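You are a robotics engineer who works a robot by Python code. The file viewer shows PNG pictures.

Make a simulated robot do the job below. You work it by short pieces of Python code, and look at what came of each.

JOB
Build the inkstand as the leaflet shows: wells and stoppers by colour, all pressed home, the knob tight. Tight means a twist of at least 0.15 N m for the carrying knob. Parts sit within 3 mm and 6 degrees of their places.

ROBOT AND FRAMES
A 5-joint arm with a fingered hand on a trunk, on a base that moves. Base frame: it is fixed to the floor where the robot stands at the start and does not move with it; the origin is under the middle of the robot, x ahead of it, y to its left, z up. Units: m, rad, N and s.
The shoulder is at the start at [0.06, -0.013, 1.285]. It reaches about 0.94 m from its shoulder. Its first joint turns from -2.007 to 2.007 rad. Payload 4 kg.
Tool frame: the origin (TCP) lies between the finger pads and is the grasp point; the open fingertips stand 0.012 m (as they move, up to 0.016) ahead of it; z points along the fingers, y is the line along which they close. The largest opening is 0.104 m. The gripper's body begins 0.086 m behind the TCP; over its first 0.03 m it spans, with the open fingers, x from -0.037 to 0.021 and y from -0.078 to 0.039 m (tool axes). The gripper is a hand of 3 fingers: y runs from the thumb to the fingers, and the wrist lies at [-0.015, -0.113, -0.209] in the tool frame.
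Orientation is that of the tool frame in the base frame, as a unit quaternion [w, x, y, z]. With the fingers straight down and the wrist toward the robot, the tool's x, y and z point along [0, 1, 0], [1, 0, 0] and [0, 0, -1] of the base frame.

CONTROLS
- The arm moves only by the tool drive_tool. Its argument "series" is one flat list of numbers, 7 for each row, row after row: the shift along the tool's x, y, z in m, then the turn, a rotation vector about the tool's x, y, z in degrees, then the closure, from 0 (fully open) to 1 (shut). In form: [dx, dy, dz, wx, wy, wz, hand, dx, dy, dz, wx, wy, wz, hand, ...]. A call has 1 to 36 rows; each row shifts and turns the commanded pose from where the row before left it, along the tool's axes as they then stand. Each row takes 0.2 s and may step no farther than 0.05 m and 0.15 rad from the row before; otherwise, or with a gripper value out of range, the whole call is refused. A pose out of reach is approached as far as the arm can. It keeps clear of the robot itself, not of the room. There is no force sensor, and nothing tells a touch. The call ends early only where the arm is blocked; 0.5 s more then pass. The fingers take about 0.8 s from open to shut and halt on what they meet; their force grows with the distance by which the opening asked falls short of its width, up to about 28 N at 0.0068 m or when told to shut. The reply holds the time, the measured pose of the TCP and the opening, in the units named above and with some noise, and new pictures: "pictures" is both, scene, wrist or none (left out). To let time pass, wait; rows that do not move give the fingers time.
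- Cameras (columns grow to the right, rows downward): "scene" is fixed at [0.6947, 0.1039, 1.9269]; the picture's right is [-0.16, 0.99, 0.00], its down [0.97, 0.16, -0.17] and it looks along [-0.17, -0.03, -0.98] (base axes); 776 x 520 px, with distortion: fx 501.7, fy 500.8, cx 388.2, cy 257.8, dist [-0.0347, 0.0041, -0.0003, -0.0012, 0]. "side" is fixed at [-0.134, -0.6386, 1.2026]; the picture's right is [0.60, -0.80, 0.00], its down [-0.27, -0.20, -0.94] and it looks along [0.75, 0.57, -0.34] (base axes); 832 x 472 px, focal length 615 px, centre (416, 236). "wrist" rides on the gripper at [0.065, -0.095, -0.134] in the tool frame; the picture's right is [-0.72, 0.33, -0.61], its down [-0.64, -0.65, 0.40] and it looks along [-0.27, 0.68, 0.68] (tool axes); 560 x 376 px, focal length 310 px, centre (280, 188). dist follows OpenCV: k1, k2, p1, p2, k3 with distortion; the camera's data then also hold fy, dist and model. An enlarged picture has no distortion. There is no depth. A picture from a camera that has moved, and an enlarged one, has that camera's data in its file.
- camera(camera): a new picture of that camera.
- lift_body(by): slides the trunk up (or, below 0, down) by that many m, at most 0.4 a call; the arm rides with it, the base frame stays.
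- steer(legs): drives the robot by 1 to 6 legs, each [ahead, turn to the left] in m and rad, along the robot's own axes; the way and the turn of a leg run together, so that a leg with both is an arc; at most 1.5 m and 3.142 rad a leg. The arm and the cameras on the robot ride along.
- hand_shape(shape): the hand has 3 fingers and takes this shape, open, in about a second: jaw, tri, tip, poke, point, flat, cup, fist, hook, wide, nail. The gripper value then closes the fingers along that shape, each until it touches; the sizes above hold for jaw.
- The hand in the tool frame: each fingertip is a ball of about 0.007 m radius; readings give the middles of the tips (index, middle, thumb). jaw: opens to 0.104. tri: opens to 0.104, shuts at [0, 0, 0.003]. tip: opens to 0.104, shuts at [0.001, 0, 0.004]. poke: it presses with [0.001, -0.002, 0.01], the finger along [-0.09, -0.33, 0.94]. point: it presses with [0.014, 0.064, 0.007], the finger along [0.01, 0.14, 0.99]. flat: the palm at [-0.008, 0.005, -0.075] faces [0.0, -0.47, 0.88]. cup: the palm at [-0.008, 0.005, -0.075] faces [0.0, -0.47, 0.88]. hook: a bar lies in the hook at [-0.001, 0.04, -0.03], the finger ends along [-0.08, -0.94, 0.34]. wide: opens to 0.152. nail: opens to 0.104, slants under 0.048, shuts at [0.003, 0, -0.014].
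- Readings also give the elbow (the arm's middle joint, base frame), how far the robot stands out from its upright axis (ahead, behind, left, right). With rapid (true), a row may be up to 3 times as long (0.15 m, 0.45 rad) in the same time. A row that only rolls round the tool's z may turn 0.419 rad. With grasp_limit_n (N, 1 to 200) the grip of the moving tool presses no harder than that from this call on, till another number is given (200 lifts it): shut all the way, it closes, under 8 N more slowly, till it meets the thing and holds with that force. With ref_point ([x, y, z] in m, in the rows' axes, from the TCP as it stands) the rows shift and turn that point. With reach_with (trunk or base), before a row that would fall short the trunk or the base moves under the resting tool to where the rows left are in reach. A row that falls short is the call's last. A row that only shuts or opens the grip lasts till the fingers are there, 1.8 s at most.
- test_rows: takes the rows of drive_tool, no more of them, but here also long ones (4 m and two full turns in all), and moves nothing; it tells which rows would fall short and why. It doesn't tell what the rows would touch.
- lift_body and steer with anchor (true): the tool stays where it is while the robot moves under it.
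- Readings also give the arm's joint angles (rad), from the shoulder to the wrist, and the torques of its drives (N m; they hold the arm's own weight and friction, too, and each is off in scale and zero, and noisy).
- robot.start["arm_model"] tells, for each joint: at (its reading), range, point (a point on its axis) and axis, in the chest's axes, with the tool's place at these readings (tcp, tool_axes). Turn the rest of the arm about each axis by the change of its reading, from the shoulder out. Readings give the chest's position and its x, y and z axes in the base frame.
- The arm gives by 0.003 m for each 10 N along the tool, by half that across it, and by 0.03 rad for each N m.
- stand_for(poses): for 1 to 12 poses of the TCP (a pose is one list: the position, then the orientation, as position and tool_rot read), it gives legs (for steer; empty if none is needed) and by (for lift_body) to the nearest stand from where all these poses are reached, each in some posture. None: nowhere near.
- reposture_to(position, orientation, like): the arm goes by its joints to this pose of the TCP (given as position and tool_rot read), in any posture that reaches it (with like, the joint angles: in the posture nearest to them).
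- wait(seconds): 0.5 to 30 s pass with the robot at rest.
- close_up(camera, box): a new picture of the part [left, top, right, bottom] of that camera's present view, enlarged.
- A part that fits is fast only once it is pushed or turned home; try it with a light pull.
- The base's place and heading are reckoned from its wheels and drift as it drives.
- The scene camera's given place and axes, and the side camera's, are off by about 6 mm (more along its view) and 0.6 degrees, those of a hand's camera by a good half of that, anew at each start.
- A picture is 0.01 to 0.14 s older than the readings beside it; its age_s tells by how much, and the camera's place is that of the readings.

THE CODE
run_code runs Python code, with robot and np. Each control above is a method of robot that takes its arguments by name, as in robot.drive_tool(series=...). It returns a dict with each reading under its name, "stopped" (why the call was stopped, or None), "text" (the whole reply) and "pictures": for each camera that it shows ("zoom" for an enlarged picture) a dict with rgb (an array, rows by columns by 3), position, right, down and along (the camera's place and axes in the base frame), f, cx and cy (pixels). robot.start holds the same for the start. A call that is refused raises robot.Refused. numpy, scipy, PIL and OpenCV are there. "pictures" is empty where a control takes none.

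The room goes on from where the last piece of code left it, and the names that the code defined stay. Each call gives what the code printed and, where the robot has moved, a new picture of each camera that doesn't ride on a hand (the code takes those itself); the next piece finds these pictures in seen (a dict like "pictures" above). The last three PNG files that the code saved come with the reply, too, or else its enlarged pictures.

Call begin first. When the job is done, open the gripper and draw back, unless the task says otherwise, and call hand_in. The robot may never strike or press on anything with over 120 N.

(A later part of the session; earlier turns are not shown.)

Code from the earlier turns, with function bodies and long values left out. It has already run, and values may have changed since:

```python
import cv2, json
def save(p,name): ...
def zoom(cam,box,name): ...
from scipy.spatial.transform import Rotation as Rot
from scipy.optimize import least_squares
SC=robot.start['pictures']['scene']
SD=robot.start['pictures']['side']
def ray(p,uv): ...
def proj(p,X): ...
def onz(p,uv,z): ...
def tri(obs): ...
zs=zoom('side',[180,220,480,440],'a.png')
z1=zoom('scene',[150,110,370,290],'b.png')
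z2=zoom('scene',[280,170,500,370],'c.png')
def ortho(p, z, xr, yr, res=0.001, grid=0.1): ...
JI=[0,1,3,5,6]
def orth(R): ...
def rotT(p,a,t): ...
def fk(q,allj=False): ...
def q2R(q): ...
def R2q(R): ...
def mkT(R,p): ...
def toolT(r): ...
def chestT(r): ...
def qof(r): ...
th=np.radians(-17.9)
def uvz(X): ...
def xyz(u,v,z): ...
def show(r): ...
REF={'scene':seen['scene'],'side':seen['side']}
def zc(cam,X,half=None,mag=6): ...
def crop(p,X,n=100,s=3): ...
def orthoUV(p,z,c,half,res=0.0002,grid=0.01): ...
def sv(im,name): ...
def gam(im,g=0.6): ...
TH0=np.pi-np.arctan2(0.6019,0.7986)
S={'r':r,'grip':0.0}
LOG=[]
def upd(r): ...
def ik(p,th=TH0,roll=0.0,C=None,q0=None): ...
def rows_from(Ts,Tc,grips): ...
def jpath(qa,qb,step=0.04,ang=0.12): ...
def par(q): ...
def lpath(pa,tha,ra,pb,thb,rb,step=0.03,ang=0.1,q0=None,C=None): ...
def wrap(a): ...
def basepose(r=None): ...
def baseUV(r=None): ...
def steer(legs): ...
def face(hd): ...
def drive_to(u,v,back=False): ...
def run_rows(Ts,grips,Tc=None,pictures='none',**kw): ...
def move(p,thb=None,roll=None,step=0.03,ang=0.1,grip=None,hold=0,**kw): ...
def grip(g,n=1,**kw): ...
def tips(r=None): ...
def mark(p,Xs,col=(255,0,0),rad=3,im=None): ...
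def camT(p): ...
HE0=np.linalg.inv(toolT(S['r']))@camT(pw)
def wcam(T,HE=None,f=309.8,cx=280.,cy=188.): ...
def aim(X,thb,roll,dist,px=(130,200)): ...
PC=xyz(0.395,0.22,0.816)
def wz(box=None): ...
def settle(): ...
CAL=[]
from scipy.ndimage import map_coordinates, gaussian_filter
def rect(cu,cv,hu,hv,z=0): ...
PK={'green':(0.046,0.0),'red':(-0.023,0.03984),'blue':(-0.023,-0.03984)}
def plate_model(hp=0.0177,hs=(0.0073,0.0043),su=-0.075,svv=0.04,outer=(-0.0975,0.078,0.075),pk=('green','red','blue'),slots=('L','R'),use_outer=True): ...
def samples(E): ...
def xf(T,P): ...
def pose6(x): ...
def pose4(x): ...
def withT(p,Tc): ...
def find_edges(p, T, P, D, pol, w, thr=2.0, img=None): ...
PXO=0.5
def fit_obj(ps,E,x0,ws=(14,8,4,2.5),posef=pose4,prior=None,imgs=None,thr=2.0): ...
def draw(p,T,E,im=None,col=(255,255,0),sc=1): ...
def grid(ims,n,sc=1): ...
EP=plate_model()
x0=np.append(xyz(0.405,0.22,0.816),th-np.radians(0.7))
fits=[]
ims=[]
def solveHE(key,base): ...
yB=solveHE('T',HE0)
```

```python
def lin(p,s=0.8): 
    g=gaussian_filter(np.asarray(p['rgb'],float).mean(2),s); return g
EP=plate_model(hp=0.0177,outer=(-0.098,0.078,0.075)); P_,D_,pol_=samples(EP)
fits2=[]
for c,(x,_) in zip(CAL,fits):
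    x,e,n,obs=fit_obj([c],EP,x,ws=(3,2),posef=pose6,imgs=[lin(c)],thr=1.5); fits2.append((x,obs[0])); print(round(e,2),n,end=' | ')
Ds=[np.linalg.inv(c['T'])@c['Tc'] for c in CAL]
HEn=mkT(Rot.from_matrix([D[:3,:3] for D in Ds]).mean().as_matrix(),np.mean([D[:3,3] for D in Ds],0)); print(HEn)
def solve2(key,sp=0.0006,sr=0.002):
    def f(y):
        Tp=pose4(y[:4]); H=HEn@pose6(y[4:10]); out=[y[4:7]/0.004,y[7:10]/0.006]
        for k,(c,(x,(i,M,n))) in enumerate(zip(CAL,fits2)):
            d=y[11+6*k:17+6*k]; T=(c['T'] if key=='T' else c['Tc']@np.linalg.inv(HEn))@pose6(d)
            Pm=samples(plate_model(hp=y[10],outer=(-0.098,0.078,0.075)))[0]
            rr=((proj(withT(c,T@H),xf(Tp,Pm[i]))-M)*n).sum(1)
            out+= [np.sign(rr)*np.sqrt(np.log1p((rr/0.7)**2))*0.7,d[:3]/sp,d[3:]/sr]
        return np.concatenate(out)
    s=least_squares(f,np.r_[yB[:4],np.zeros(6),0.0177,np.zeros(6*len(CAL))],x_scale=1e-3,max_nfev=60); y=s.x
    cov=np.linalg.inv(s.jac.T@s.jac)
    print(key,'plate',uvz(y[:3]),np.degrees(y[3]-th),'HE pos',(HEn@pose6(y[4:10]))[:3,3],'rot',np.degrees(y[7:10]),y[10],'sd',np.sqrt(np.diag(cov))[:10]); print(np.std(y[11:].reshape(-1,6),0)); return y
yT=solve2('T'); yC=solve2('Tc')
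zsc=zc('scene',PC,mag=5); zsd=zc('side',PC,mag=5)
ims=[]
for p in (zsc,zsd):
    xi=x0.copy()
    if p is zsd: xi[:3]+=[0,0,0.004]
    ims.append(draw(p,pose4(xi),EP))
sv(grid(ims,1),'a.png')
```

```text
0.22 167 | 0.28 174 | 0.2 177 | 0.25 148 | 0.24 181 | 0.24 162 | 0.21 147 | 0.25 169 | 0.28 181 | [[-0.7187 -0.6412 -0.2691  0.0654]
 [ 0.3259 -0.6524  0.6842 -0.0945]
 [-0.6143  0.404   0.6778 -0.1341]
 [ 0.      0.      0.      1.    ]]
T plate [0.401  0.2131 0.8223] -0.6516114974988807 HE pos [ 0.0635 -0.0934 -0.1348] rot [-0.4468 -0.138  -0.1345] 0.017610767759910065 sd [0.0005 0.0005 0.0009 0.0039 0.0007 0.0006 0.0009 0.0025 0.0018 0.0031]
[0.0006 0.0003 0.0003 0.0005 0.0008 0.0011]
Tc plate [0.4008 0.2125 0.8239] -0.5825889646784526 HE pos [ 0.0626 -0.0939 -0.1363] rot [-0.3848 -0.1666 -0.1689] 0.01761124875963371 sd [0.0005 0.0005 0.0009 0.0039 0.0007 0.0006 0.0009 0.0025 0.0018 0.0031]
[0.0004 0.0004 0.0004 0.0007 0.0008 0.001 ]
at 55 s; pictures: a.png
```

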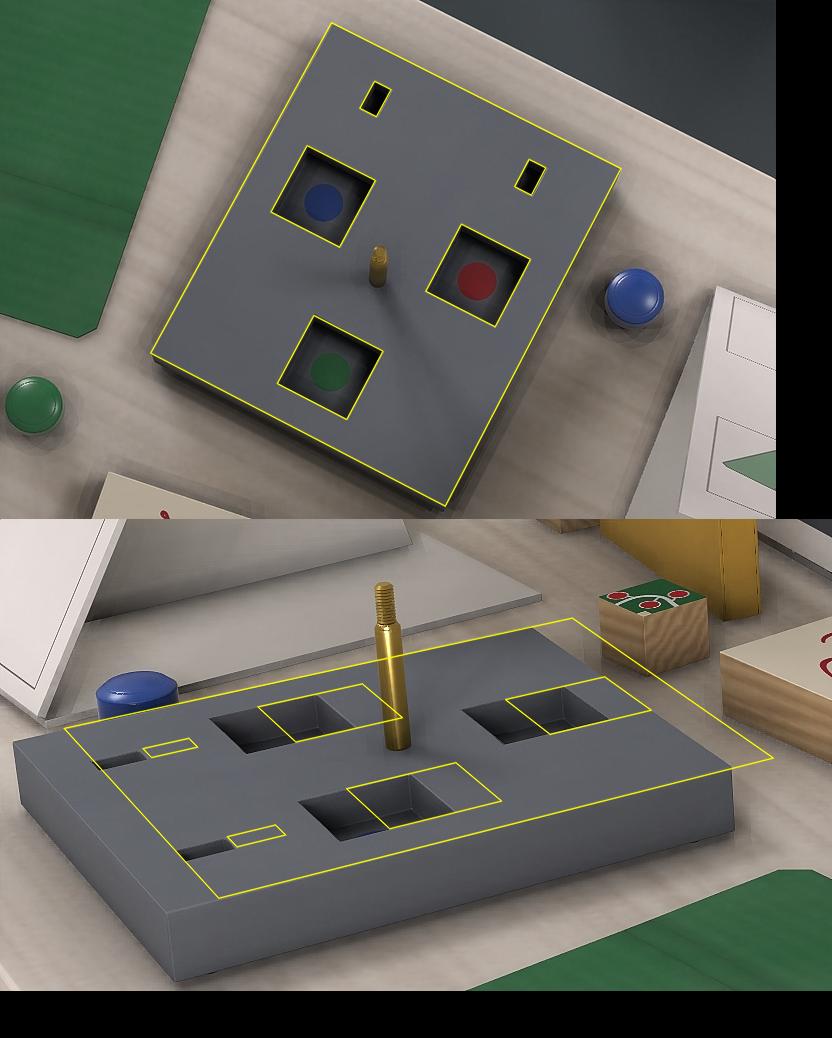

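```python
yy=(yT+yC)/2; HE=HEn@pose6(yy[4:10]); XP=yy[:4].copy(); TP=pose4(XP)
HP=0.0177
def calib_fixed(p,init=None):
    T0c=camT(p); y=np.zeros(6); pri=np.array([0.008,0.008,0.012,0.012,0.012,0.012])
    if init is not None:
        X=xf(TP,np.array([a for a,b in init])); uv=np.array([b for a,b in init])
        y=least_squares(lambda y: np.r_[(proj(withT(p,T0c@pose6(y)),X)-uv).ravel(),y/pri],y,x_scale=1e-3).x
    for w in ((20,12,6,3,2) if init is None else (5,3,2)):
        i,M,n=find_edges(withT(p,T0c@pose6(y)),TP,P_,D_,pol_,w,1.5,lin(p))
        def f(y):
            rr=((proj(withT(p,T0c@pose6(y)),xf(TP,P_[i]))-M)*n).sum(1); s=max(w/4,0.5)
            return np.r_[np.sign(rr)*np.sqrt(np.log1p((rr/s)**2)),y/pri]
        s=least_squares(f,y,x_scale=1e-3); y=s.x
    print(y[:3],np.degrees(y[3:]),len(i),np.median(abs(s.fun))); return T0c@pose6(y)
CT={}
CT['side']=calib_fixed(zsd,[((-0.098,0.075,0),(14,223)),((-0.098,-0.075,0),(167,394)),((0.078,-0.075,0),(731,250)),((0.078,0.075,0),(535,110))])
zi=[(a,proj(zsc,xf(pose4(x0),np.array(a)))) for a in [(-0.098,0.075,0),(-0.098,-0.075,0),(0.078,-0.075,0),(0.078,0.075,0)]]
CT['scene']=calib_fixed(zsc,zi)
SC0,SD0=SC,SD
SC=withT(SC0,CT['scene']); SD=withT(SD0,CT['side'])
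zc0=zc
def zc(cam,X,mag=6):
    p=zc0(cam,X,mag=mag); return withT(p,CT[cam])
a=withT(zsc,CT['scene']); b=withT(zsd,CT['side'])
def onaxis(p,uv,xy):
    o,d=ray(p,uv); t=((np.array(xy[:2])-o[:2])@d[:2])/(d[:2]@d[:2]); X=o+d*t; return X[2],X[:2]-xy[:2]
print('post top',onaxis(b,(384,585-519),XP),'shoulder',onaxis(b,(387,625-519),XP),'foot',onaxis(b,(398,746-519),XP))
print('plate bottom',onaxis(b,(176,981-519),xf(TP,np.array([-0.098,-0.075,0]))[0]))
print('pocket depth',onaxis(b,(417,806-519),xf(TP,np.array([-0.023+HP,-0.0398+HP,0]))[0]))
zs_=withT(zs,CT['side']); z1_=withT(z1,CT['scene']); z2_=withT(z2,CT['scene'])
for n,u1,u2 in [('hub',(618,347),(345,193)),('ring',(571,419),(357,146)),('ring',(707,374),(299,222)),('ring',(578,330),(395,229)),('red neck',(643,156),(408,382)),('gstop',(498,131),(584,442)),('card',(132,294),(707,141))]:
    X,e=tri([(zs_,u1),(z1_,u2)]); print(n,uvz(X),e)
for n,u1,u2 in [('ink TL',(490,111),(250,365)),('ink TR',(758,141),(32,277)),('ink BL',(424,287),(306,298)),('br TL',(341,84),(512,511)),('br TR',(459,100),(289,388)),('br BR',(388,258),(346,319)),('inv TL',(169,86),(685,375)),('inv TR',(261,103),(449,286)),('inv BR',(194,266),(466,241))]:
    X,e=tri([(SD,u1),(SC,u2)]); print(n,uvz(X),e)
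p=zc('side',S['r']['position'],mag=5); p2=zc('scene',S['r']['position'],mag=5)
sv(grid([draw(a,TP,EP),draw(b,TP,EP),mark(p,tips()),mark(p2,tips())],2,0.8),'a.png')
```

```text
[ 0.0074 -0.0006  0.0056] [0.0543 0.2701 0.3006] 182 0.36032790357592115
[-0.0056  0.0027 -0.0054] [ 0.5368  0.0584 -0.1613] 184 0.33110332065479475
post top (np.float64(0.8771918380507329), array([ 0.0001, -0.0001])) shoulder (np.float64(0.8640538966624389), array([-0.0001,  0.0001])) foot (np.float64(0.8235006608930885), array([-0.0001,  0.0001]))
plate bottom (np.float64(0.8023109028713928), array([ 0.0004, -0.0003]))
pocket depth (np.float64(0.8122559457599782), array([ 0.001 , -0.0008]))
hub [ 0.4295 -0.1713  0.8181] [0.0006, 0.0006]
ring [ 0.3868 -0.1898  0.8026] [0.0004, 0.0004]
ring [ 0.4661 -0.1993  0.8025] [0.0, 0.0]
ring [ 0.4351 -0.1258  0.803 ] [0.0002, 0.0002]
red neck [ 0.5459 -0.0388  0.8459] [0.0, 0.0]
gstop [0.5222 0.1003 0.8199] [0.0004, 0.0004]
card [0.2486 0.066  0.7984] [0.0002, 0.0002]
ink TL [0.7649 0.109  1.0563] [0.0023, 0.0023]
ink TR [ 0.8076 -0.3056  1.0667] [0.0012, 0.0012]
ink BL [0.6152 0.0875 0.7897] [0.0026, 0.0026]
br TL [0.7704 0.6092 1.0601] [0.0018, 0.0018]
br TR [0.7658 0.189  1.0663] [0.0016, 0.0016]
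br BR [0.6156 0.1932 0.8064] [0.0021, 0.0021]
inv TL [0.4391 0.7834 1.0621] [0.0004, 0.0004]
inv TR [0.4813 0.3555 1.0657] [0.0055, 0.0055]
inv BR [0.3312 0.3555 0.8064] [0.001, 0.001]
at 55 s; pictures: a.png
```

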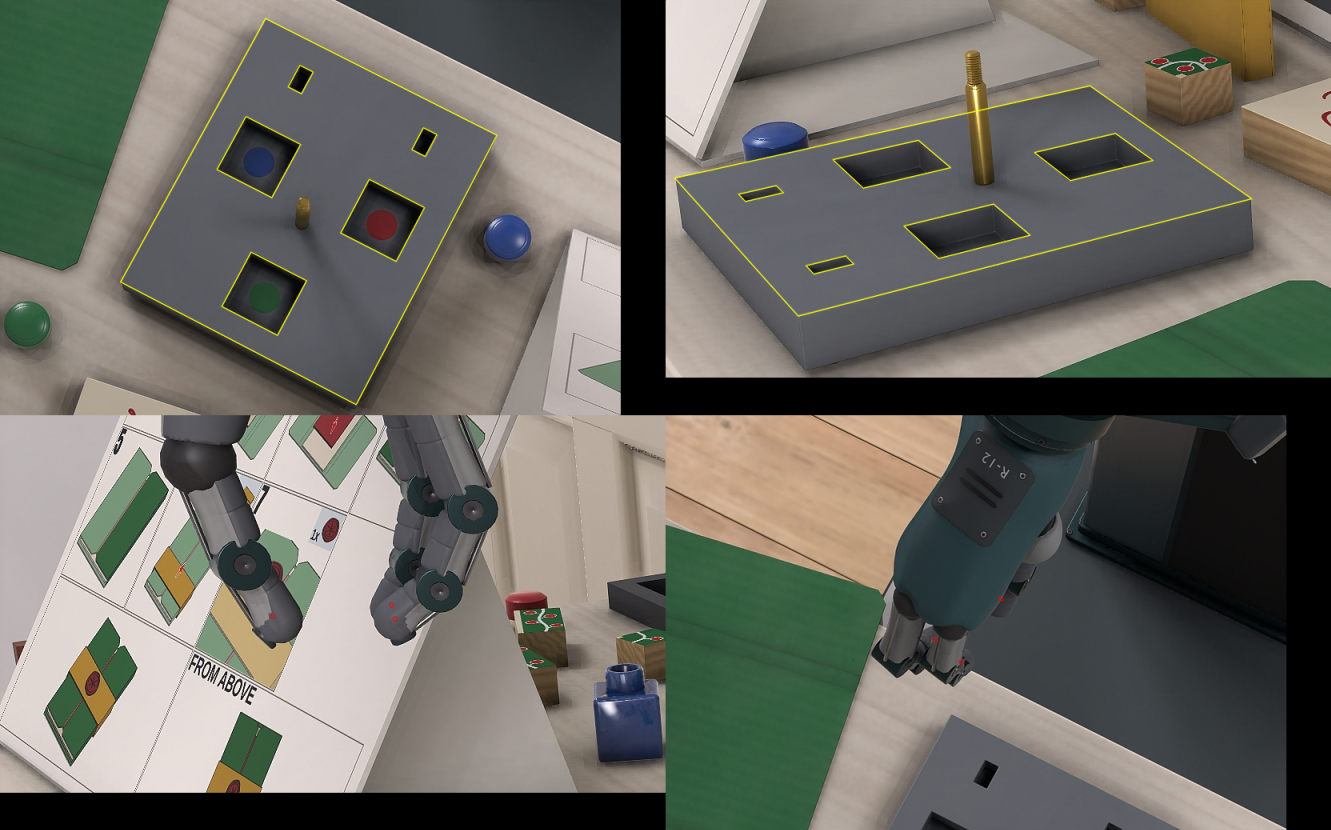

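```python
from scipy.spatial import ConvexHull
ZT=0.799
def sph(n=60):
    i=np.arange(n)+0.5; ph=np.arccos(1-2*i/n); t=np.pi*(1+5**0.5)*i
    return np.vstack([np.stack([np.cos(t)*np.sin(ph),np.sin(t)*np.sin(ph),np.cos(ph)],1),np.eye(3),-np.eye(3)])
def rbox(hx,hy,z0,z1,r=0.0015):
    c=np.array([[sx*(hx-r),sy*(hy-r),z] for sx in(-1,1) for sy in(-1,1) for z in(z0+r,z1-r)])
    return (c[:,None]+r*sph()[None]).reshape(-1,3) if r>0 else c
def lathe(prof,n=64):
    a=np.linspace(0,2*np.pi,n,endpoint=False)
    return np.vstack([np.stack([r*np.cos(a),r*np.sin(a),np.full(n,z)],1) for r,z in prof])
def well_model(h=0.017,hb=0.036,hn=0.047,rn=0.010): return [rbox(h,h,0,hb),lathe([(rn,hb),(rn,hn-0.0005),(rn-0.0005,hn)])]
def sil(p,T,parts,sp=5):
    # silhouette samples: (part, i0, i1, t)
    out=[]; hulls=[]
    for P in parts:
        uv=proj(p,xf(T,P)); h=ConvexHull(uv); hulls.append((uv,h))
    for k,(uv,h) in enumerate(hulls):
        v=h.vertices; acc=0
        for a,b in zip(v,np.roll(v,-1)):
            L=np.linalg.norm(uv[b]-uv[a])
            while acc<L:
                t=acc/L; q=uv[a]+(uv[b]-uv[a])*t; acc+=sp
                if any(j!=k and np.max(hh.equations[:,:2]@q+hh.equations[:,2])<1.5 for j,(u2,hh) in enumerate(hulls)): continue
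                d=(uv[b]-uv[a])/L; out.append((parts[k][a]*(1-t)+parts[k][b]*t,q,np.array([d[1],-d[0]]),k,a,b,t))
            acc-=L
    return out
def chroma(p,col):
    im=gaussian_filter(np.asarray(p['rgb'],float),(0.8,0.8,0)); R,G,B=im[...,0],im[...,1],im[...,2]; s=im.sum(2)+60
    if col=='red': return (R-G)/s*300
    if col=='green': return (G-R)/s*300
    if col=='blue': return (B-R)/s*300
    if col=='brass': return ((R+G)/2-B)/s*300
    if col=='dark': return -im.mean(2)
def sil_obs(p,T,parts,img,w,thr,sp=5,mask=None):
    ss=np.arange(-w-1,w+1.01,0.25); H,W=img.shape; res=[]
    for X,q,n,k,a,b,t in sil(p,T,parts,sp):
        if not(w+3<q[0]<W-w-3 and w+3<q[1]<H-w-3): continue
        if mask is not None and not mask(X): continue
        pr=0
        for o in(-1.5,0,1.5):
            c=q+o*np.array([-n[1],n[0]])+ss[:,None]*n; pr=pr+map_coordinates(img,[c[:,1]-PXO,c[:,0]-PXO],order=1)/3
        g=-(pr[4:]-pr[:-4]); s2=ss[2:-2]; j=np.argmax(g*np.exp(-0.5*(s2/(1.3*w))**2))
        while 0<j<len(g)-1 and max(g[j-1],g[j+1])>g[j]: j=j+1 if g[j+1]>g[j-1] else j-1
        if j==0 or j==len(g)-1 or g[j]<thr: continue
        lo=max(j-5,0); hi=min(j+6,len(g)); ww=np.clip(g[lo:hi]-0.5*g[j],0,None)
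        res.append((X,q+n*(ww@s2[lo:hi]/ww.sum()),n,k,a,b,t))
    return res
def fit_sil(ps,model,col,x0,posef=pose4,ws=(16,10,6,4,3),prior=None,thr=2.0,mask=None,shape=False):
    x=np.array(x0,float); imgs=[chroma(p,col) for p in ps]
    mk=(lambda x: model(x)) if shape else (lambda x: model)
    for w in ws:
        obs=[sil_obs(p,posef(x),mk(x),im,w,thr,mask=mask) for p,im in zip(ps,imgs)]
        def f(x):
            T=posef(x); rr=[]; parts=mk(x)
            for p,o in zip(ps,obs):
                if not o: continue
                X=np.array([parts[k][a]*(1-t)+parts[k][b]*t for _,_,_,k,a,b,t in o]) if shape else np.array([e[0] for e in o])
                d=((np.atleast_2d(proj(p,xf(T,X)))-np.array([e[1] for e in o]))*np.array([e[2] for e in o])).sum(1); s=max(w/4,0.7)
                rr.append(np.sign(d)*np.sqrt(np.log1p((d/s)**2))*s)
            if prior is not None: rr.append((x-np.array(x0))/np.array(prior))
            return np.concatenate(rr)
        s=least_squares(f,x,x_scale=1e-3,max_nfev=40); x=s.x
    S['fit']=(np.median(abs(s.fun)).round(2),[len(o) for o in obs]); S['obs']=obs
    return x
def drawsil(p,T,parts,im=None,col=(255,255,0),obs=None):
    im=np.ascontiguousarray(np.asarray(p['rgb']).astype(np.uint8)).copy() if im is None else im
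    for e in sil(p,T,parts,4): cv2.circle(im,(int(e[1][0]),int(e[1][1])),0,col,-1)
    if obs:
        for e in obs: cv2.circle(im,(int(e[1][0]),int(e[1][1])),0,(0,255,255),-1)
    return im
def cut(p,im,X,n=120,s=2):
    q=dict(p); q['rgb']=im; return crop(q,X,n,s)
Xr=xyz(0.546,-0.039,ZT); ps=[zc('scene',Xr),zc('side',Xr+[0,0,0.02])]
x=fit_sil(ps,lambda x: well_model(*x[4:8]),'red',[*Xr,th+np.radians(24),0.017,0.036,0.047,0.010],shape=True)
print(uvz(x[:3]),np.degrees(x[3]-th),x[4:],S['fit'])
sv(grid([cut(p,drawsil(p,pose4(x),well_model(*x[4:8]),obs=o),x[:3]+[0,0,0.024],140,2) for p,o in zip(ps,S['obs'])],2),'a.png')
Xk=xyz(0.456,0.83,0.82); Xy=xyz(0.43,-0.171,0.81)
sv(grid([crop(zc('scene',Xk),Xk,130,2),crop(zc('side',Xy),Xy,260,1)],2),'b.png')
pk=zc('scene',Xk); sv(grid([gam(orthoUV(pk,ZT,uvz(Xk),0.07,0.00025)),gam(orthoUV(zc('scene',Xy),0.8025,uvz(Xy),0.07,0.00025))],2),'c.png')
```

```text
[ 0.5466 -0.0383  0.8003] 23.905172279311348 [0.0166 0.035  0.0464 0.0093] (np.float64(0.4), [58, 141])
at 55 s; pictures: a.png, b.png, c.png
```

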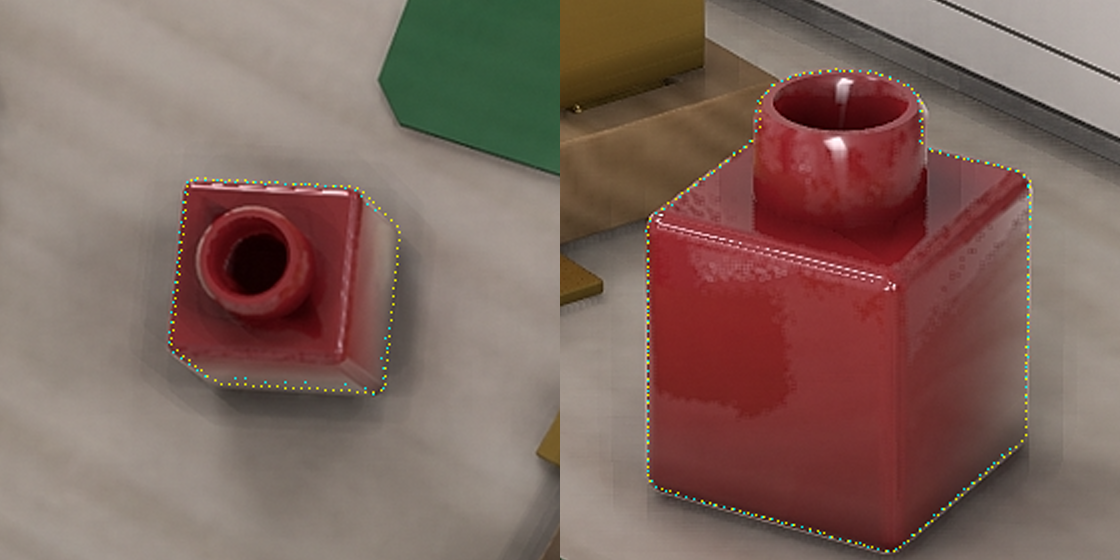

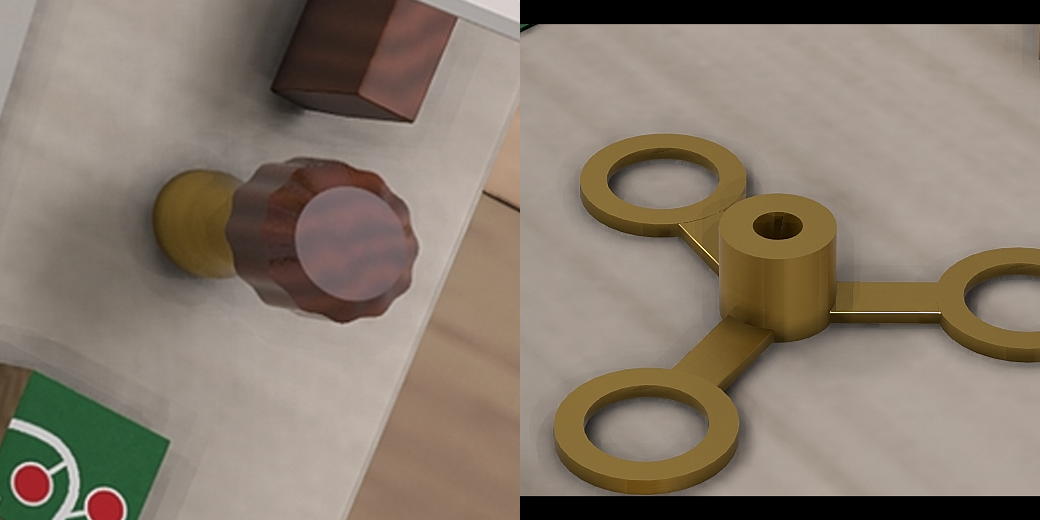

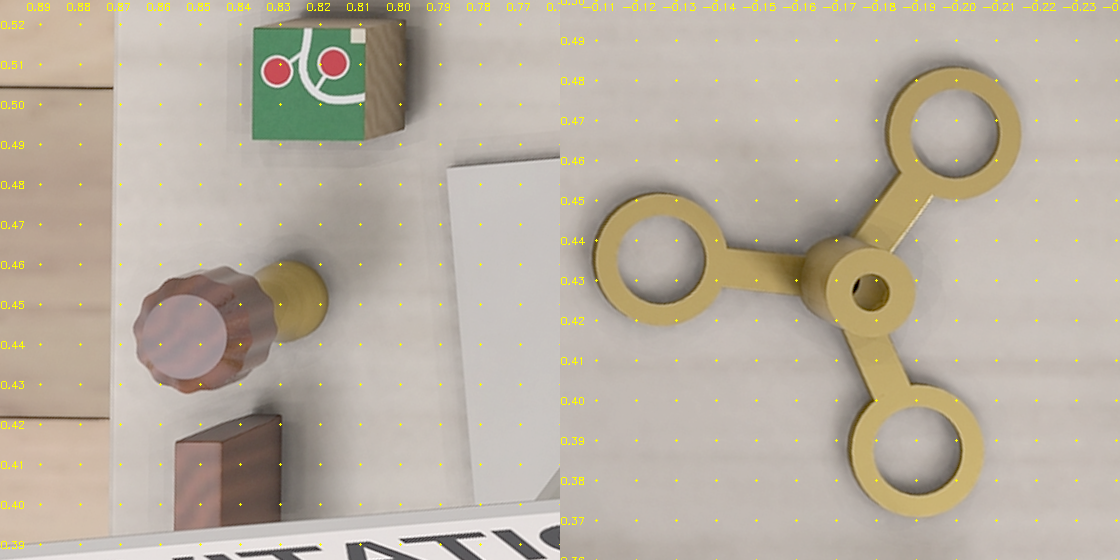

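```python
WELL=well_model(0.0167,0.0355,0.0468,0.0095); XRED=x[:4].copy()
OW=np.eye(4)   # world = OW @ odometry
def w2o(X): return xf(np.linalg.inv(OW),X)[0]
def o2w(X): return xf(OW,X)[0]
def basepose(r=None):
    r=r or S['r']; C=OW@chestT(r); return np.array([C[0,3],C[1,3],np.arctan2(C[1,0],C[0,0])])
def shoulder(): return uvz(xf(OW@chestT(S['r']),np.array([0.06,0,0]))[0])
def toolW(r=None): return OW@toolT(r or S['r'])
def azim(r=None):
    T=toolW(r); return np.degrees(wrap(np.arctan2(T[1,1],T[0,1])-th))
def st(): 
    r=S['r']; T=toolW(); print('t',r['clock'],'tcp',uvz(T[:3,3]),'az %.1f'%azim(),'z-axis',uvz(T[:3,2]),'gap',r['finger_gap'],'base',baseUV(),'trunk',r['chest position'][2],'J',qof(r),'tq',np.array(r['joint torques'])[JI])
def mv(u,v,z,**kw): return move(w2o(xyz(u,v,z)),**kw)
def jmove(qb,step=0.04,ang=0.1):
    r=S['r']; C=chestT(r); qs=jpath(qof(r),np.array(qb),step,ang); S['th'],S['roll']=par(np.array(qb))
    return run_rows([C@fk(q) for q in qs],[S['grip']]*len(qs))
def swing(deg):
    q=qof(S['r']).copy(); q[0]=np.radians(deg); q[3]=S['th']-q[1]-q[2]; q[4]=S['roll']; return jmove(q)
def trunk(z):
    d=z-S['r']['chest position'][2]
    if abs(d)>0.004: upd(robot.lift_body(by=float(d)))
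def wz(box=None):
    if box is None: p=robot.camera(camera='wrist')['pictures']['wrist']
    else: p=robot.close_up(camera='wrist',box=[float(b) for b in box])['pictures']['zoom']
    Ta=toolT(S['r']); Tb=camT(p)@np.linalg.inv(HEn)
    T=mkT(Rot.from_matrix([Ta[:3,:3],Tb[:3,:3]]).mean().as_matrix(),(Ta[:3,3]+Tb[:3,3])/2)
    p=withT(p,OW@T@HE); p['T']=OW@T; p['To']=T; return p
def wzc(X,mag=3):
    u,v=proj(wcam(toolW(),HE),np.array(X)); w=560/mag; h=376/mag
    l=min(max(u-w/2,0),560-w); t=min(max(v-h/2,0),376-h); return wz([l,t,l+w,t+h])
mv(0.45,0.16,1.15); st()
face(90); swing(90); st()
b=baseUV(); print(b)
drive_to(-0.02,-0.365,back=True); st()
```

```text
t 56.7 tcp [0.4546 0.1601 1.1517] az -8.8 z-axis [-0.0087  0.0021 -1.    ] gap 0.0206 base [-0.0284  0.2097  0.0104] trunk 1.4628 J [ 0.154  0.649  2.377 -0.524  0.002] tq [  1.11 -13.69  -2.43  -0.71   0.01]
t 65.0 tcp [0.3974 0.2795 1.155 ] az -0.5 z-axis [ 0.002 -0.004 -1.   ] gap 0.0206 base [-0.0284  0.2098 89.5937] trunk 1.4629 J [ 1.576  0.641  2.384 -0.532 -0.005] tq [  1.2  -13.17  -2.34  -0.66  -0.02]
[-0.0284  0.2098 89.5937]
base [-0.0225 -0.3522 90.4363]
t 68.8 tcp [ 0.402  -0.2756  1.1564] az 0.2 z-axis [ 0.006  -0.0019 -1.    ] gap 0.0206 base [-0.0225 -0.3522 90.4363] trunk 1.4621 J [ 1.576  0.641  2.384 -0.531 -0.003] tq [  0.44 -13.33  -2.32  -0.71   0.03]
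at 69 s; pictures: scene, side
```

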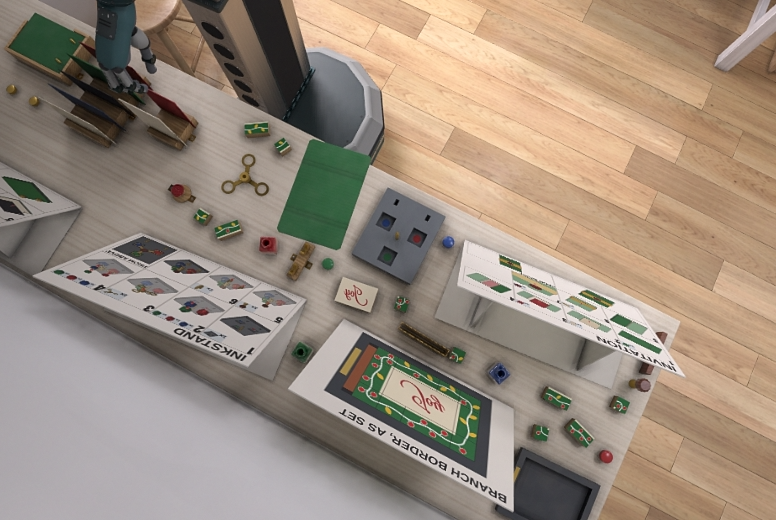

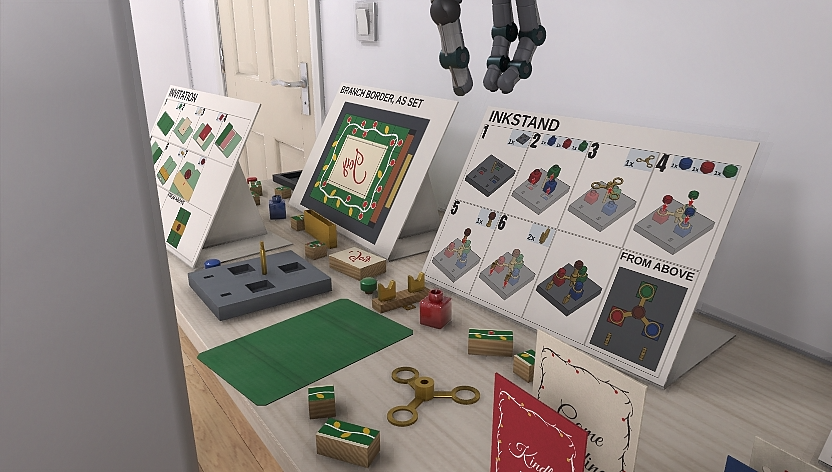

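```python
def reloc(pk=('green','red','blue'),slots=('L','R'),ws=(30,20,12,6,3,2),apply=True,mag=1.75,name='a.png',x0=None):
    global OW
    E=plate_model(hp=0.0176,outer=(-0.098,0.078,0.075),pk=pk,slots=slots)
    p=wzc(xf(TP,np.array([-0.01,0,0]))[0],mag)
    x,e,n,obs=fit_obj([p],E,XP if x0 is None else x0,ws=ws,imgs=[lin(p)],thr=1.5,prior=[0.05,0.05,0.001,0.1])
    print('plate seen off by',uvz(x[:3]-XP[:3]),'yaw %.2f'%np.degrees(x[3]-XP[3]),'res %.2f'%e,n)
    sv(draw(p,pose4(x),E),name)
    S['plate']=x
    if apply and e<0.6:
        x=x.copy(); x[2]=XP[2]; OW=TP@np.linalg.inv(pose4(x))@OW
    return x
mv(0.36,0.08,1.15); trunk(1.33); mv(0.35,0.10,0.95); settle(); reloc(); st(); print(shoulder())
```

```text
plate seen off by [-0.0019 -0.005   0.0008] yaw -1.36 res 0.12 177
t 75.2 tcp [0.3527 0.1037 0.9512] az 45.9 z-axis [-0.0039  0.0009 -1.    ] gap 0.0206 base [-0.0081 -0.3529 91.8143] trunk 1.3297 J [ 0.801  0.958  1.929 -0.389  0.002] tq [  0.8  -18.02  -3.09  -0.74   0.02]
[-0.01   -0.2929  1.3297]
at 75 s; pictures: scene, side, a.png
```

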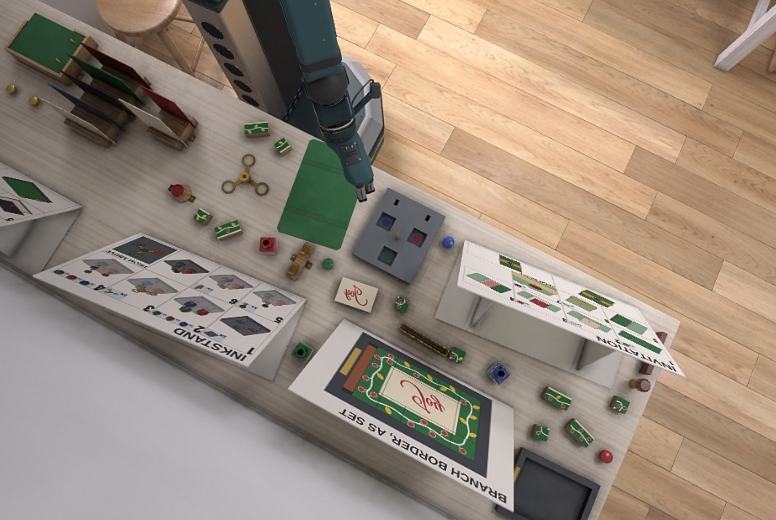

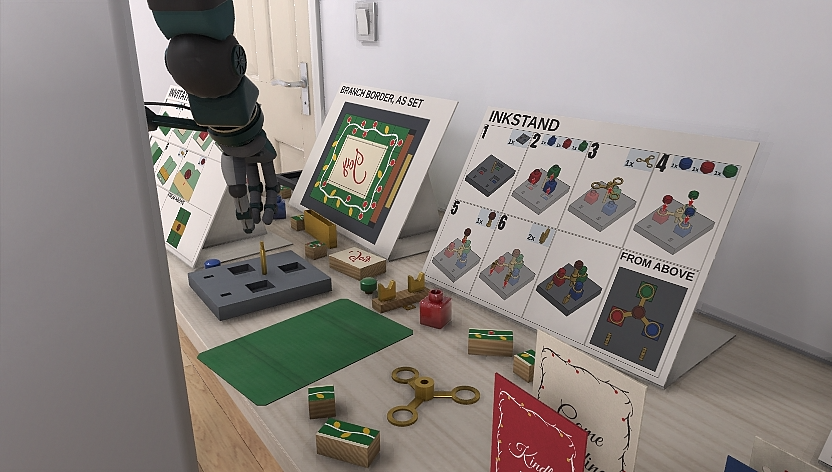

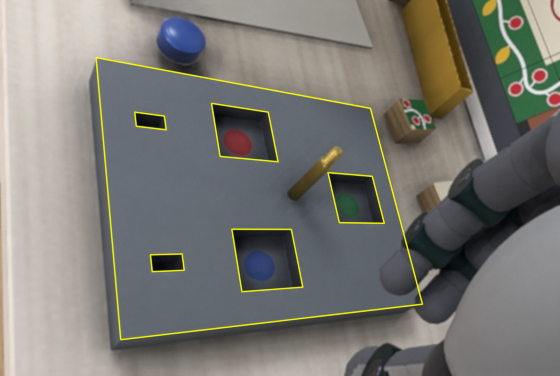

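```python
def tcp_for(Xw,off=(-0.001,0,0),thb=None,roll=None):
    # TCP (world) so that tool-frame point off lies at world point Xw
    thb=S.get('th',TH0) if thb is None else thb; roll=S.get('roll',0.) if roll is None else roll
    C=chestT(S['r']); Xo=w2o(np.array(Xw,float)); p=Xo.copy()
    for i in range(3):
        q,ok=ik(p,thb,roll); p=Xo-(C@fk(q))[:3,:3]@np.array(off)
    return p
def goto(Xw,off=(-0.001,0,0),n=1,**kw):
    for i in range(n): r=move(tcp_for(Xw,off,kw.get('thb'),kw.get('roll')),**kw)
    return r
def tipsW(): return xf(OW,tips())
def views(X,parts=None,T=None,name='a.png',cams=('scene','side','wrist'),n=130,s=1.7,wm=3,tipmark=True):
    ims=[];ps=[]
    for c in cams:
        p=wzc(X,wm) if c=='wrist' else zc(c,X); ps.append(p)
        im=np.ascontiguousarray(np.asarray(p['rgb']).astype(np.uint8)).copy()
        if parts is not None: im=drawsil(p,T,parts,im)
        if tipmark: im=mark(p,tipsW(),im=im,rad=2)
        k={'scene':1,'side':1.5,'wrist':1.3}[c]
        ims.append(cut(p,im,X,n*k,s/k))
    sv(grid(ims,len(ims)),name); return ps
grip(0.42)
goto([*XRED[:2],0.95]); goto([*XRED[:2],0.875],n=2); settle(); st()
ps=views(XRED[:3]+[0,0,0.04],WELL,pose4(XRED))
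x=fit_sil([ps[2]],WELL,'red',XRED,prior=[0.01,0.01,0.0005,0.01]); print(uvz(x[:3]-XRED[:3]),S['fit'])
```

```text
t 80.4 tcp [ 0.5463 -0.0384  0.8764] az 23.4 z-axis [ 0.0037 -0.0016 -1.    ] gap 0.06 base [-0.008  -0.3528 91.8143] trunk 1.3297 J [ 1.197  1.246  1.524 -0.279 -0.002] tq [  0.76 -19.86  -3.87  -0.68   0.01]
[-0.0123 -0.0026 -0.    ] (np.float64(0.39), [6])
at 80 s; pictures: scene, side, a.png
```

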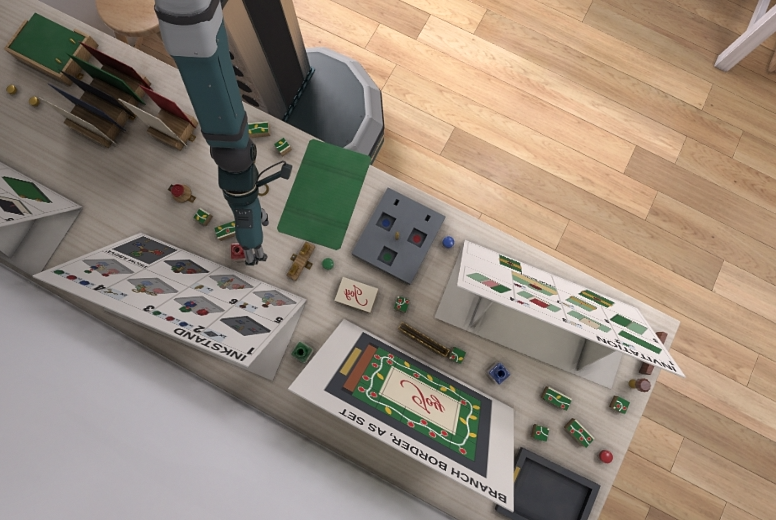

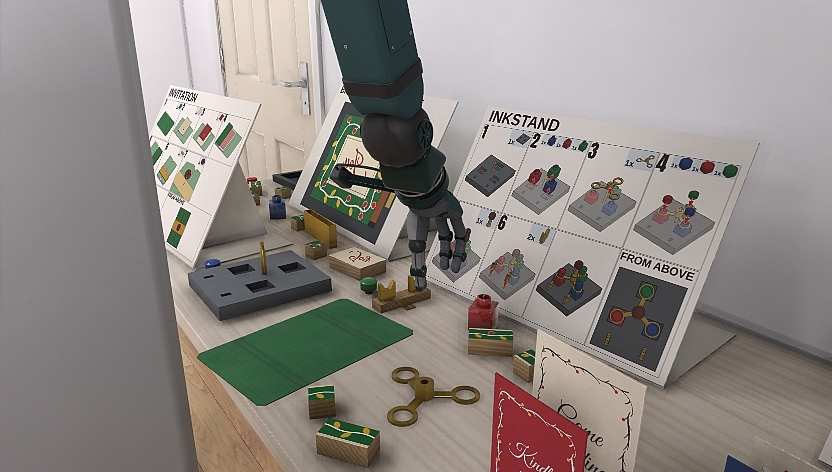

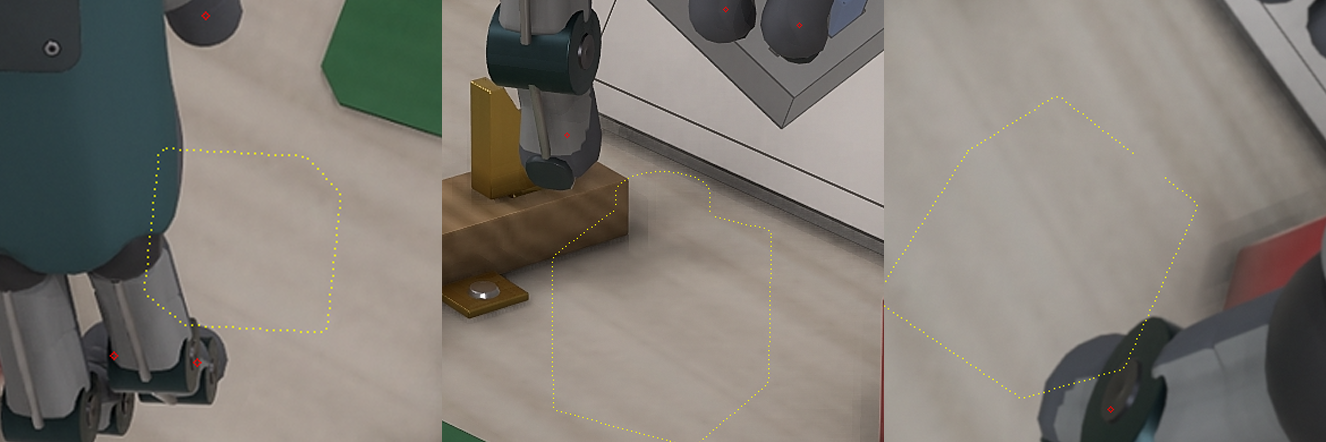

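```python
print(LOG[-1]['clock']); 
for l in LOG[-7:]: print(l['clock'],l['stopped'],uvz(o2w(np.array(l['position']))))
X,e=tri([(SD,(483,298)),(SC,(237,251))]); print(uvz(X),e)
Xn=np.array([X[0],X[1],ZT])
ps=[zc('scene',Xn),zc('side',Xn+[0,0,0.02])]
x=fit_sil(ps,WELL,'red',[*Xn,XRED[3]],prior=[0.02,0.02,0.001,0.5],ws=(24,16,10,6,4,3)); print(uvz(x[:3]),np.degrees(x[3]-th),S['fit'])
sv(grid([cut(p,drawsil(p,pose4(x),WELL,obs=o),x[:3]+[0,0,0.024],180,1.5) for p,o in zip(ps,S['obs'])],2),'a.png')
def diff(cam,ref=None):
    a=np.asarray(robot.camera(camera=cam)['pictures'][cam]['rgb'],float); b=np.asarray((ref or REF[cam])['rgb'],float)
    a=gaussian_filter(a,(1,1,0)); b=gaussian_filter(b,(1,1,0)); a*=np.median(b/(a+1e-3))
    d=np.clip(np.abs(a-b).max(2)*4,0,255); return np.dstack([np.maximum(b[...,0]*0.5,d),b[...,1]*0.5,b[...,2]*0.5]).astype(np.uint8)
sv(grid([diff('scene'),diff('side')],1),'b.png')
```

```text
80.4
74.7 None [0.353  0.1039 0.951 ]
75.2 None [0.3527 0.1037 0.9512]
76.1 None [0.3527 0.1039 0.9511]
78.3 None [ 0.5467 -0.0369  0.9507]
79.3 None [ 0.5485 -0.0363  0.8735]
79.9 None [ 0.5461 -0.0385  0.8766]
80.4 None [ 0.5463 -0.0384  0.8764]
[ 0.5915 -0.0864  0.8437] [0.0013, 0.0013]
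[ 0.591  -0.0872  0.7988] 30.771912246375425 (np.float64(0.21), [28, 86])
at 80 s; pictures: a.png, b.png
```

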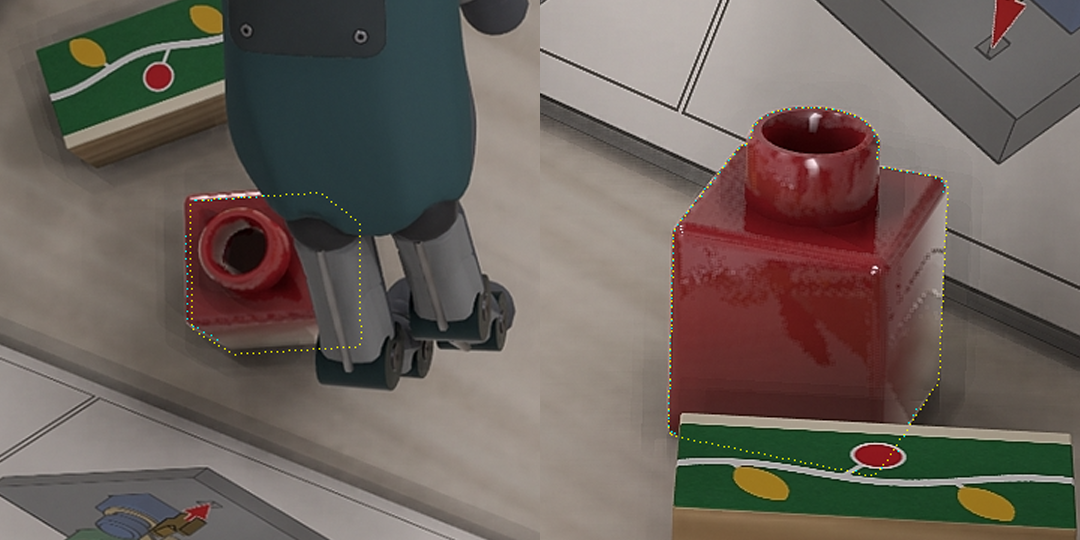

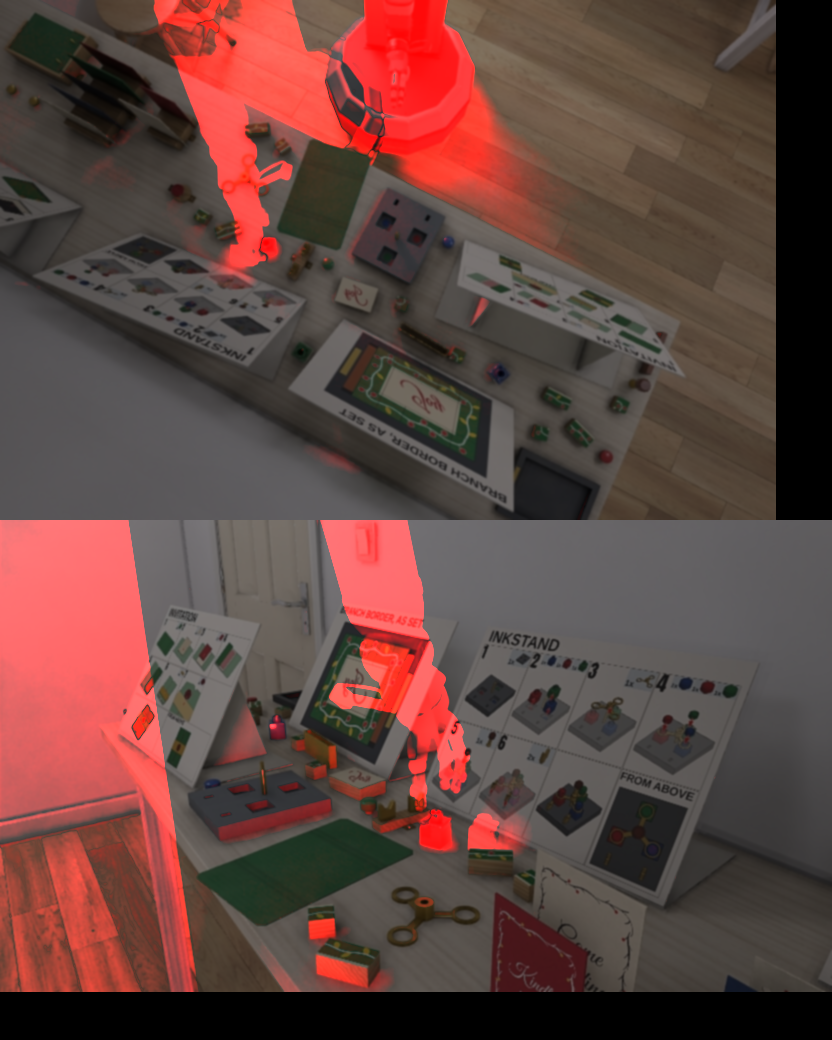

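```python
XRED=x.copy()
mv(0.47,-0.03,0.94)
ims=[]
for sh in ['tri','tip']:
    r=upd(robot.hand_shape(shape=sh)); S['grip']=0
    for g in [0.5,0.65,0.8,0.9]:
        r=grip(g,2); print(sh,g,r['finger_gap'],r['fingertips'])
        if g==0.8:
            X=toolW()[:3,3]; p=zc('side',X,mag=5); ims.append(cut(p,mark(p,tipsW()),X+[0,0,0.015],190,1.2)); p=wzc(X,2.5); ims.append(cut(p,mark(p,tipsW()),X,190,1.2))
sv(grid(ims,2),'a.png')
pz=zc('scene',XRED[:3],mag=4); sv(gam(orthoUV(pz,ZT,uvz(XRED[:3]),0.08,0.00025)),'b.png')
```

```text
tri 0.5 0.0507 [[0.0091, 0.0311, 0.0031], [-0.0093, 0.0324, 0.0038], [0.0001, -0.0341, 0.0024]]
tri 0.65 0.034 [[0.0087, 0.0256, 0.0039], [-0.0081, 0.0249, 0.004], [-0.0002, -0.0255, 0.0022]]
tri 0.8 0.0212 [[0.0089, 0.0172, 0.004], [-0.0083, 0.0161, 0.0042], [0.0001, -0.0181, 0.0024]]
tri 0.9 0.0096 [[0.0081, 0.0098, 0.0037], [-0.0091, 0.0113, 0.0037], [0.0005, -0.0091, 0.0024]]
tip 0.5 0.0509 [[0.0009, 0.0331, 0.0032], [-0.0087, -0.0046, -0.047], [-0.0002, -0.0346, 0.0027]]
tip 0.65 0.0334 [[0.0009, 0.0252, 0.0036], [-0.0087, -0.0046, -0.047], [0.0004, -0.0253, 0.0032]]
tip 0.8 0.0187 [[0.0003, 0.0172, 0.0049], [-0.0087, -0.0046, -0.047], [0.0002, -0.019, 0.0031]]
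tip 0.9 0.011 [[0.0005, 0.0121, 0.0038], [-0.0087, -0.0046, -0.047], [-0.0005, -0.0132, 0.0034]]
at 95 s; pictures: scene, side, a.png, b.png
```

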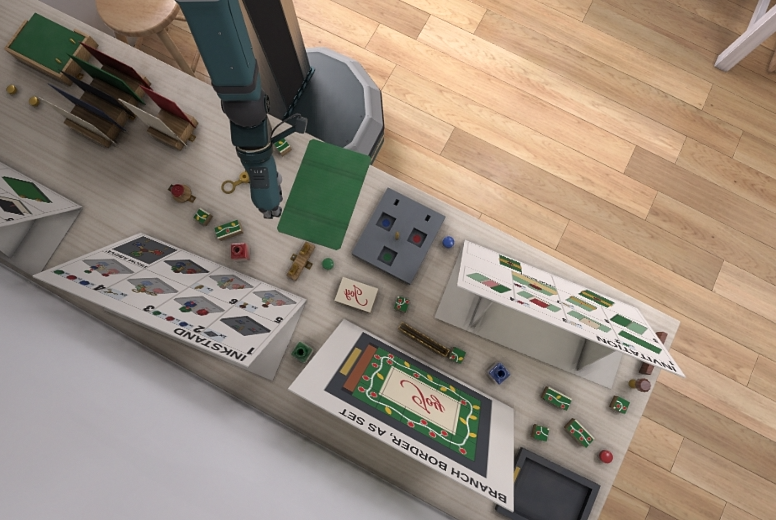

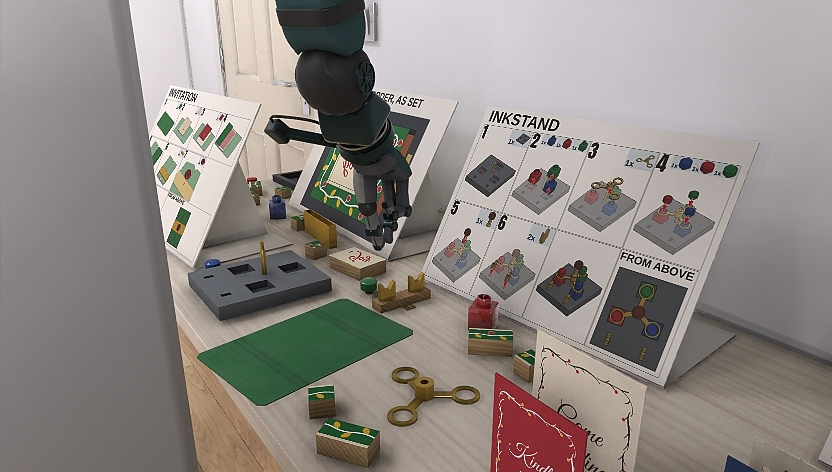

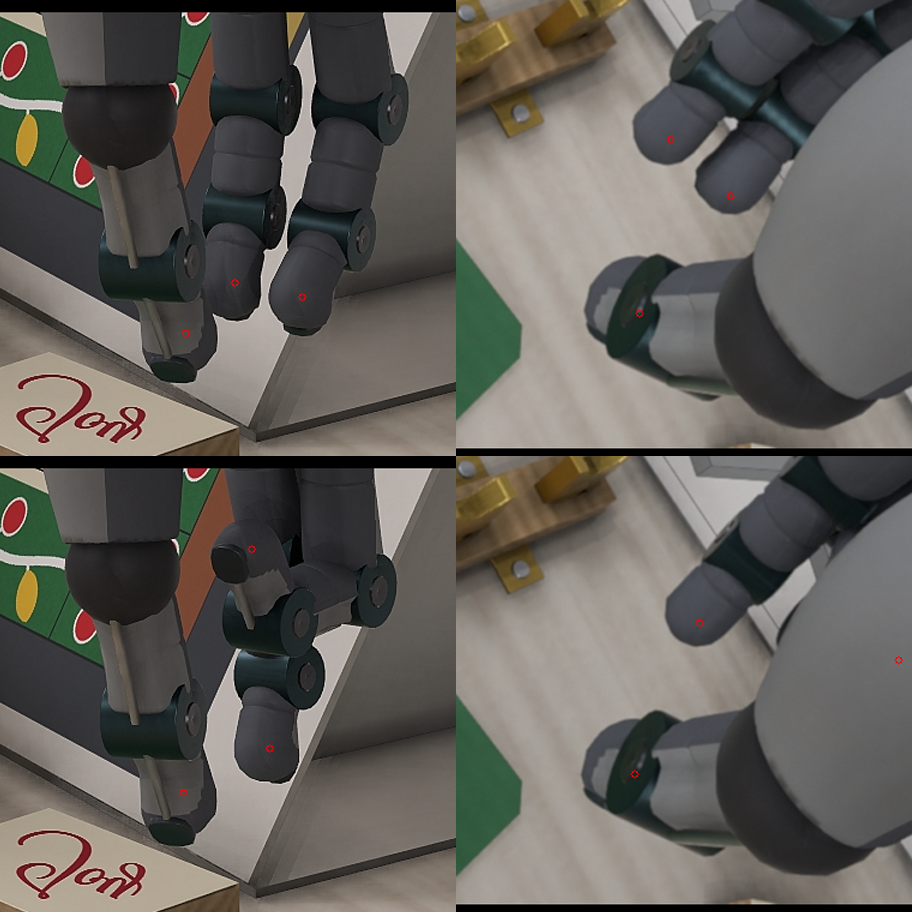

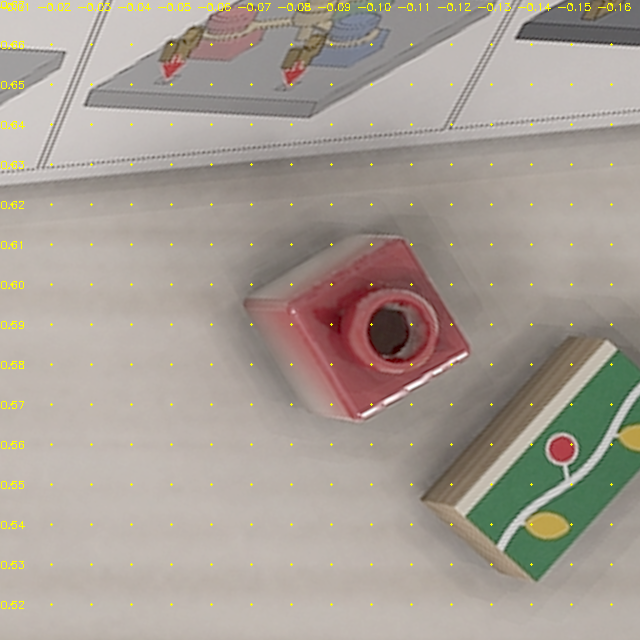

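```python
upd(robot.hand_shape(shape='tri')); S['grip']=0; grip(0.65,2)
O0=(0,0,0)
goto([*XRED[:2],0.92],off=O0); goto([*XRED[:2],0.875],off=O0); goto([*XRED[:2],0.865],off=O0); settle(); st()
ps=views(XRED[:3]+[0,0,0.045],WELL,pose4(XRED))
x=fit_sil([ps[2]],WELL,'red',XRED,prior=[0.01,0.01,0.0005,0.01]); print(uvz(x[:3]-XRED[:3]),S['fit'])
```

```text
t 100.8 tcp [ 0.5891 -0.086   0.8648] az 17.6 z-axis [ 0.0036  0.0027 -1.    ] gap 0.0367 base [-0.0079 -0.3529 91.8143] trunk 1.3297 J [ 1.295  1.311  1.405 -0.223  0.002] tq [  0.84 -21.09  -4.16  -0.71   0.  ]
[ 0.0002  0.0008 -0.0006] (np.float64(0.27), [69])
at 101 s; pictures: scene, side, a.png
```

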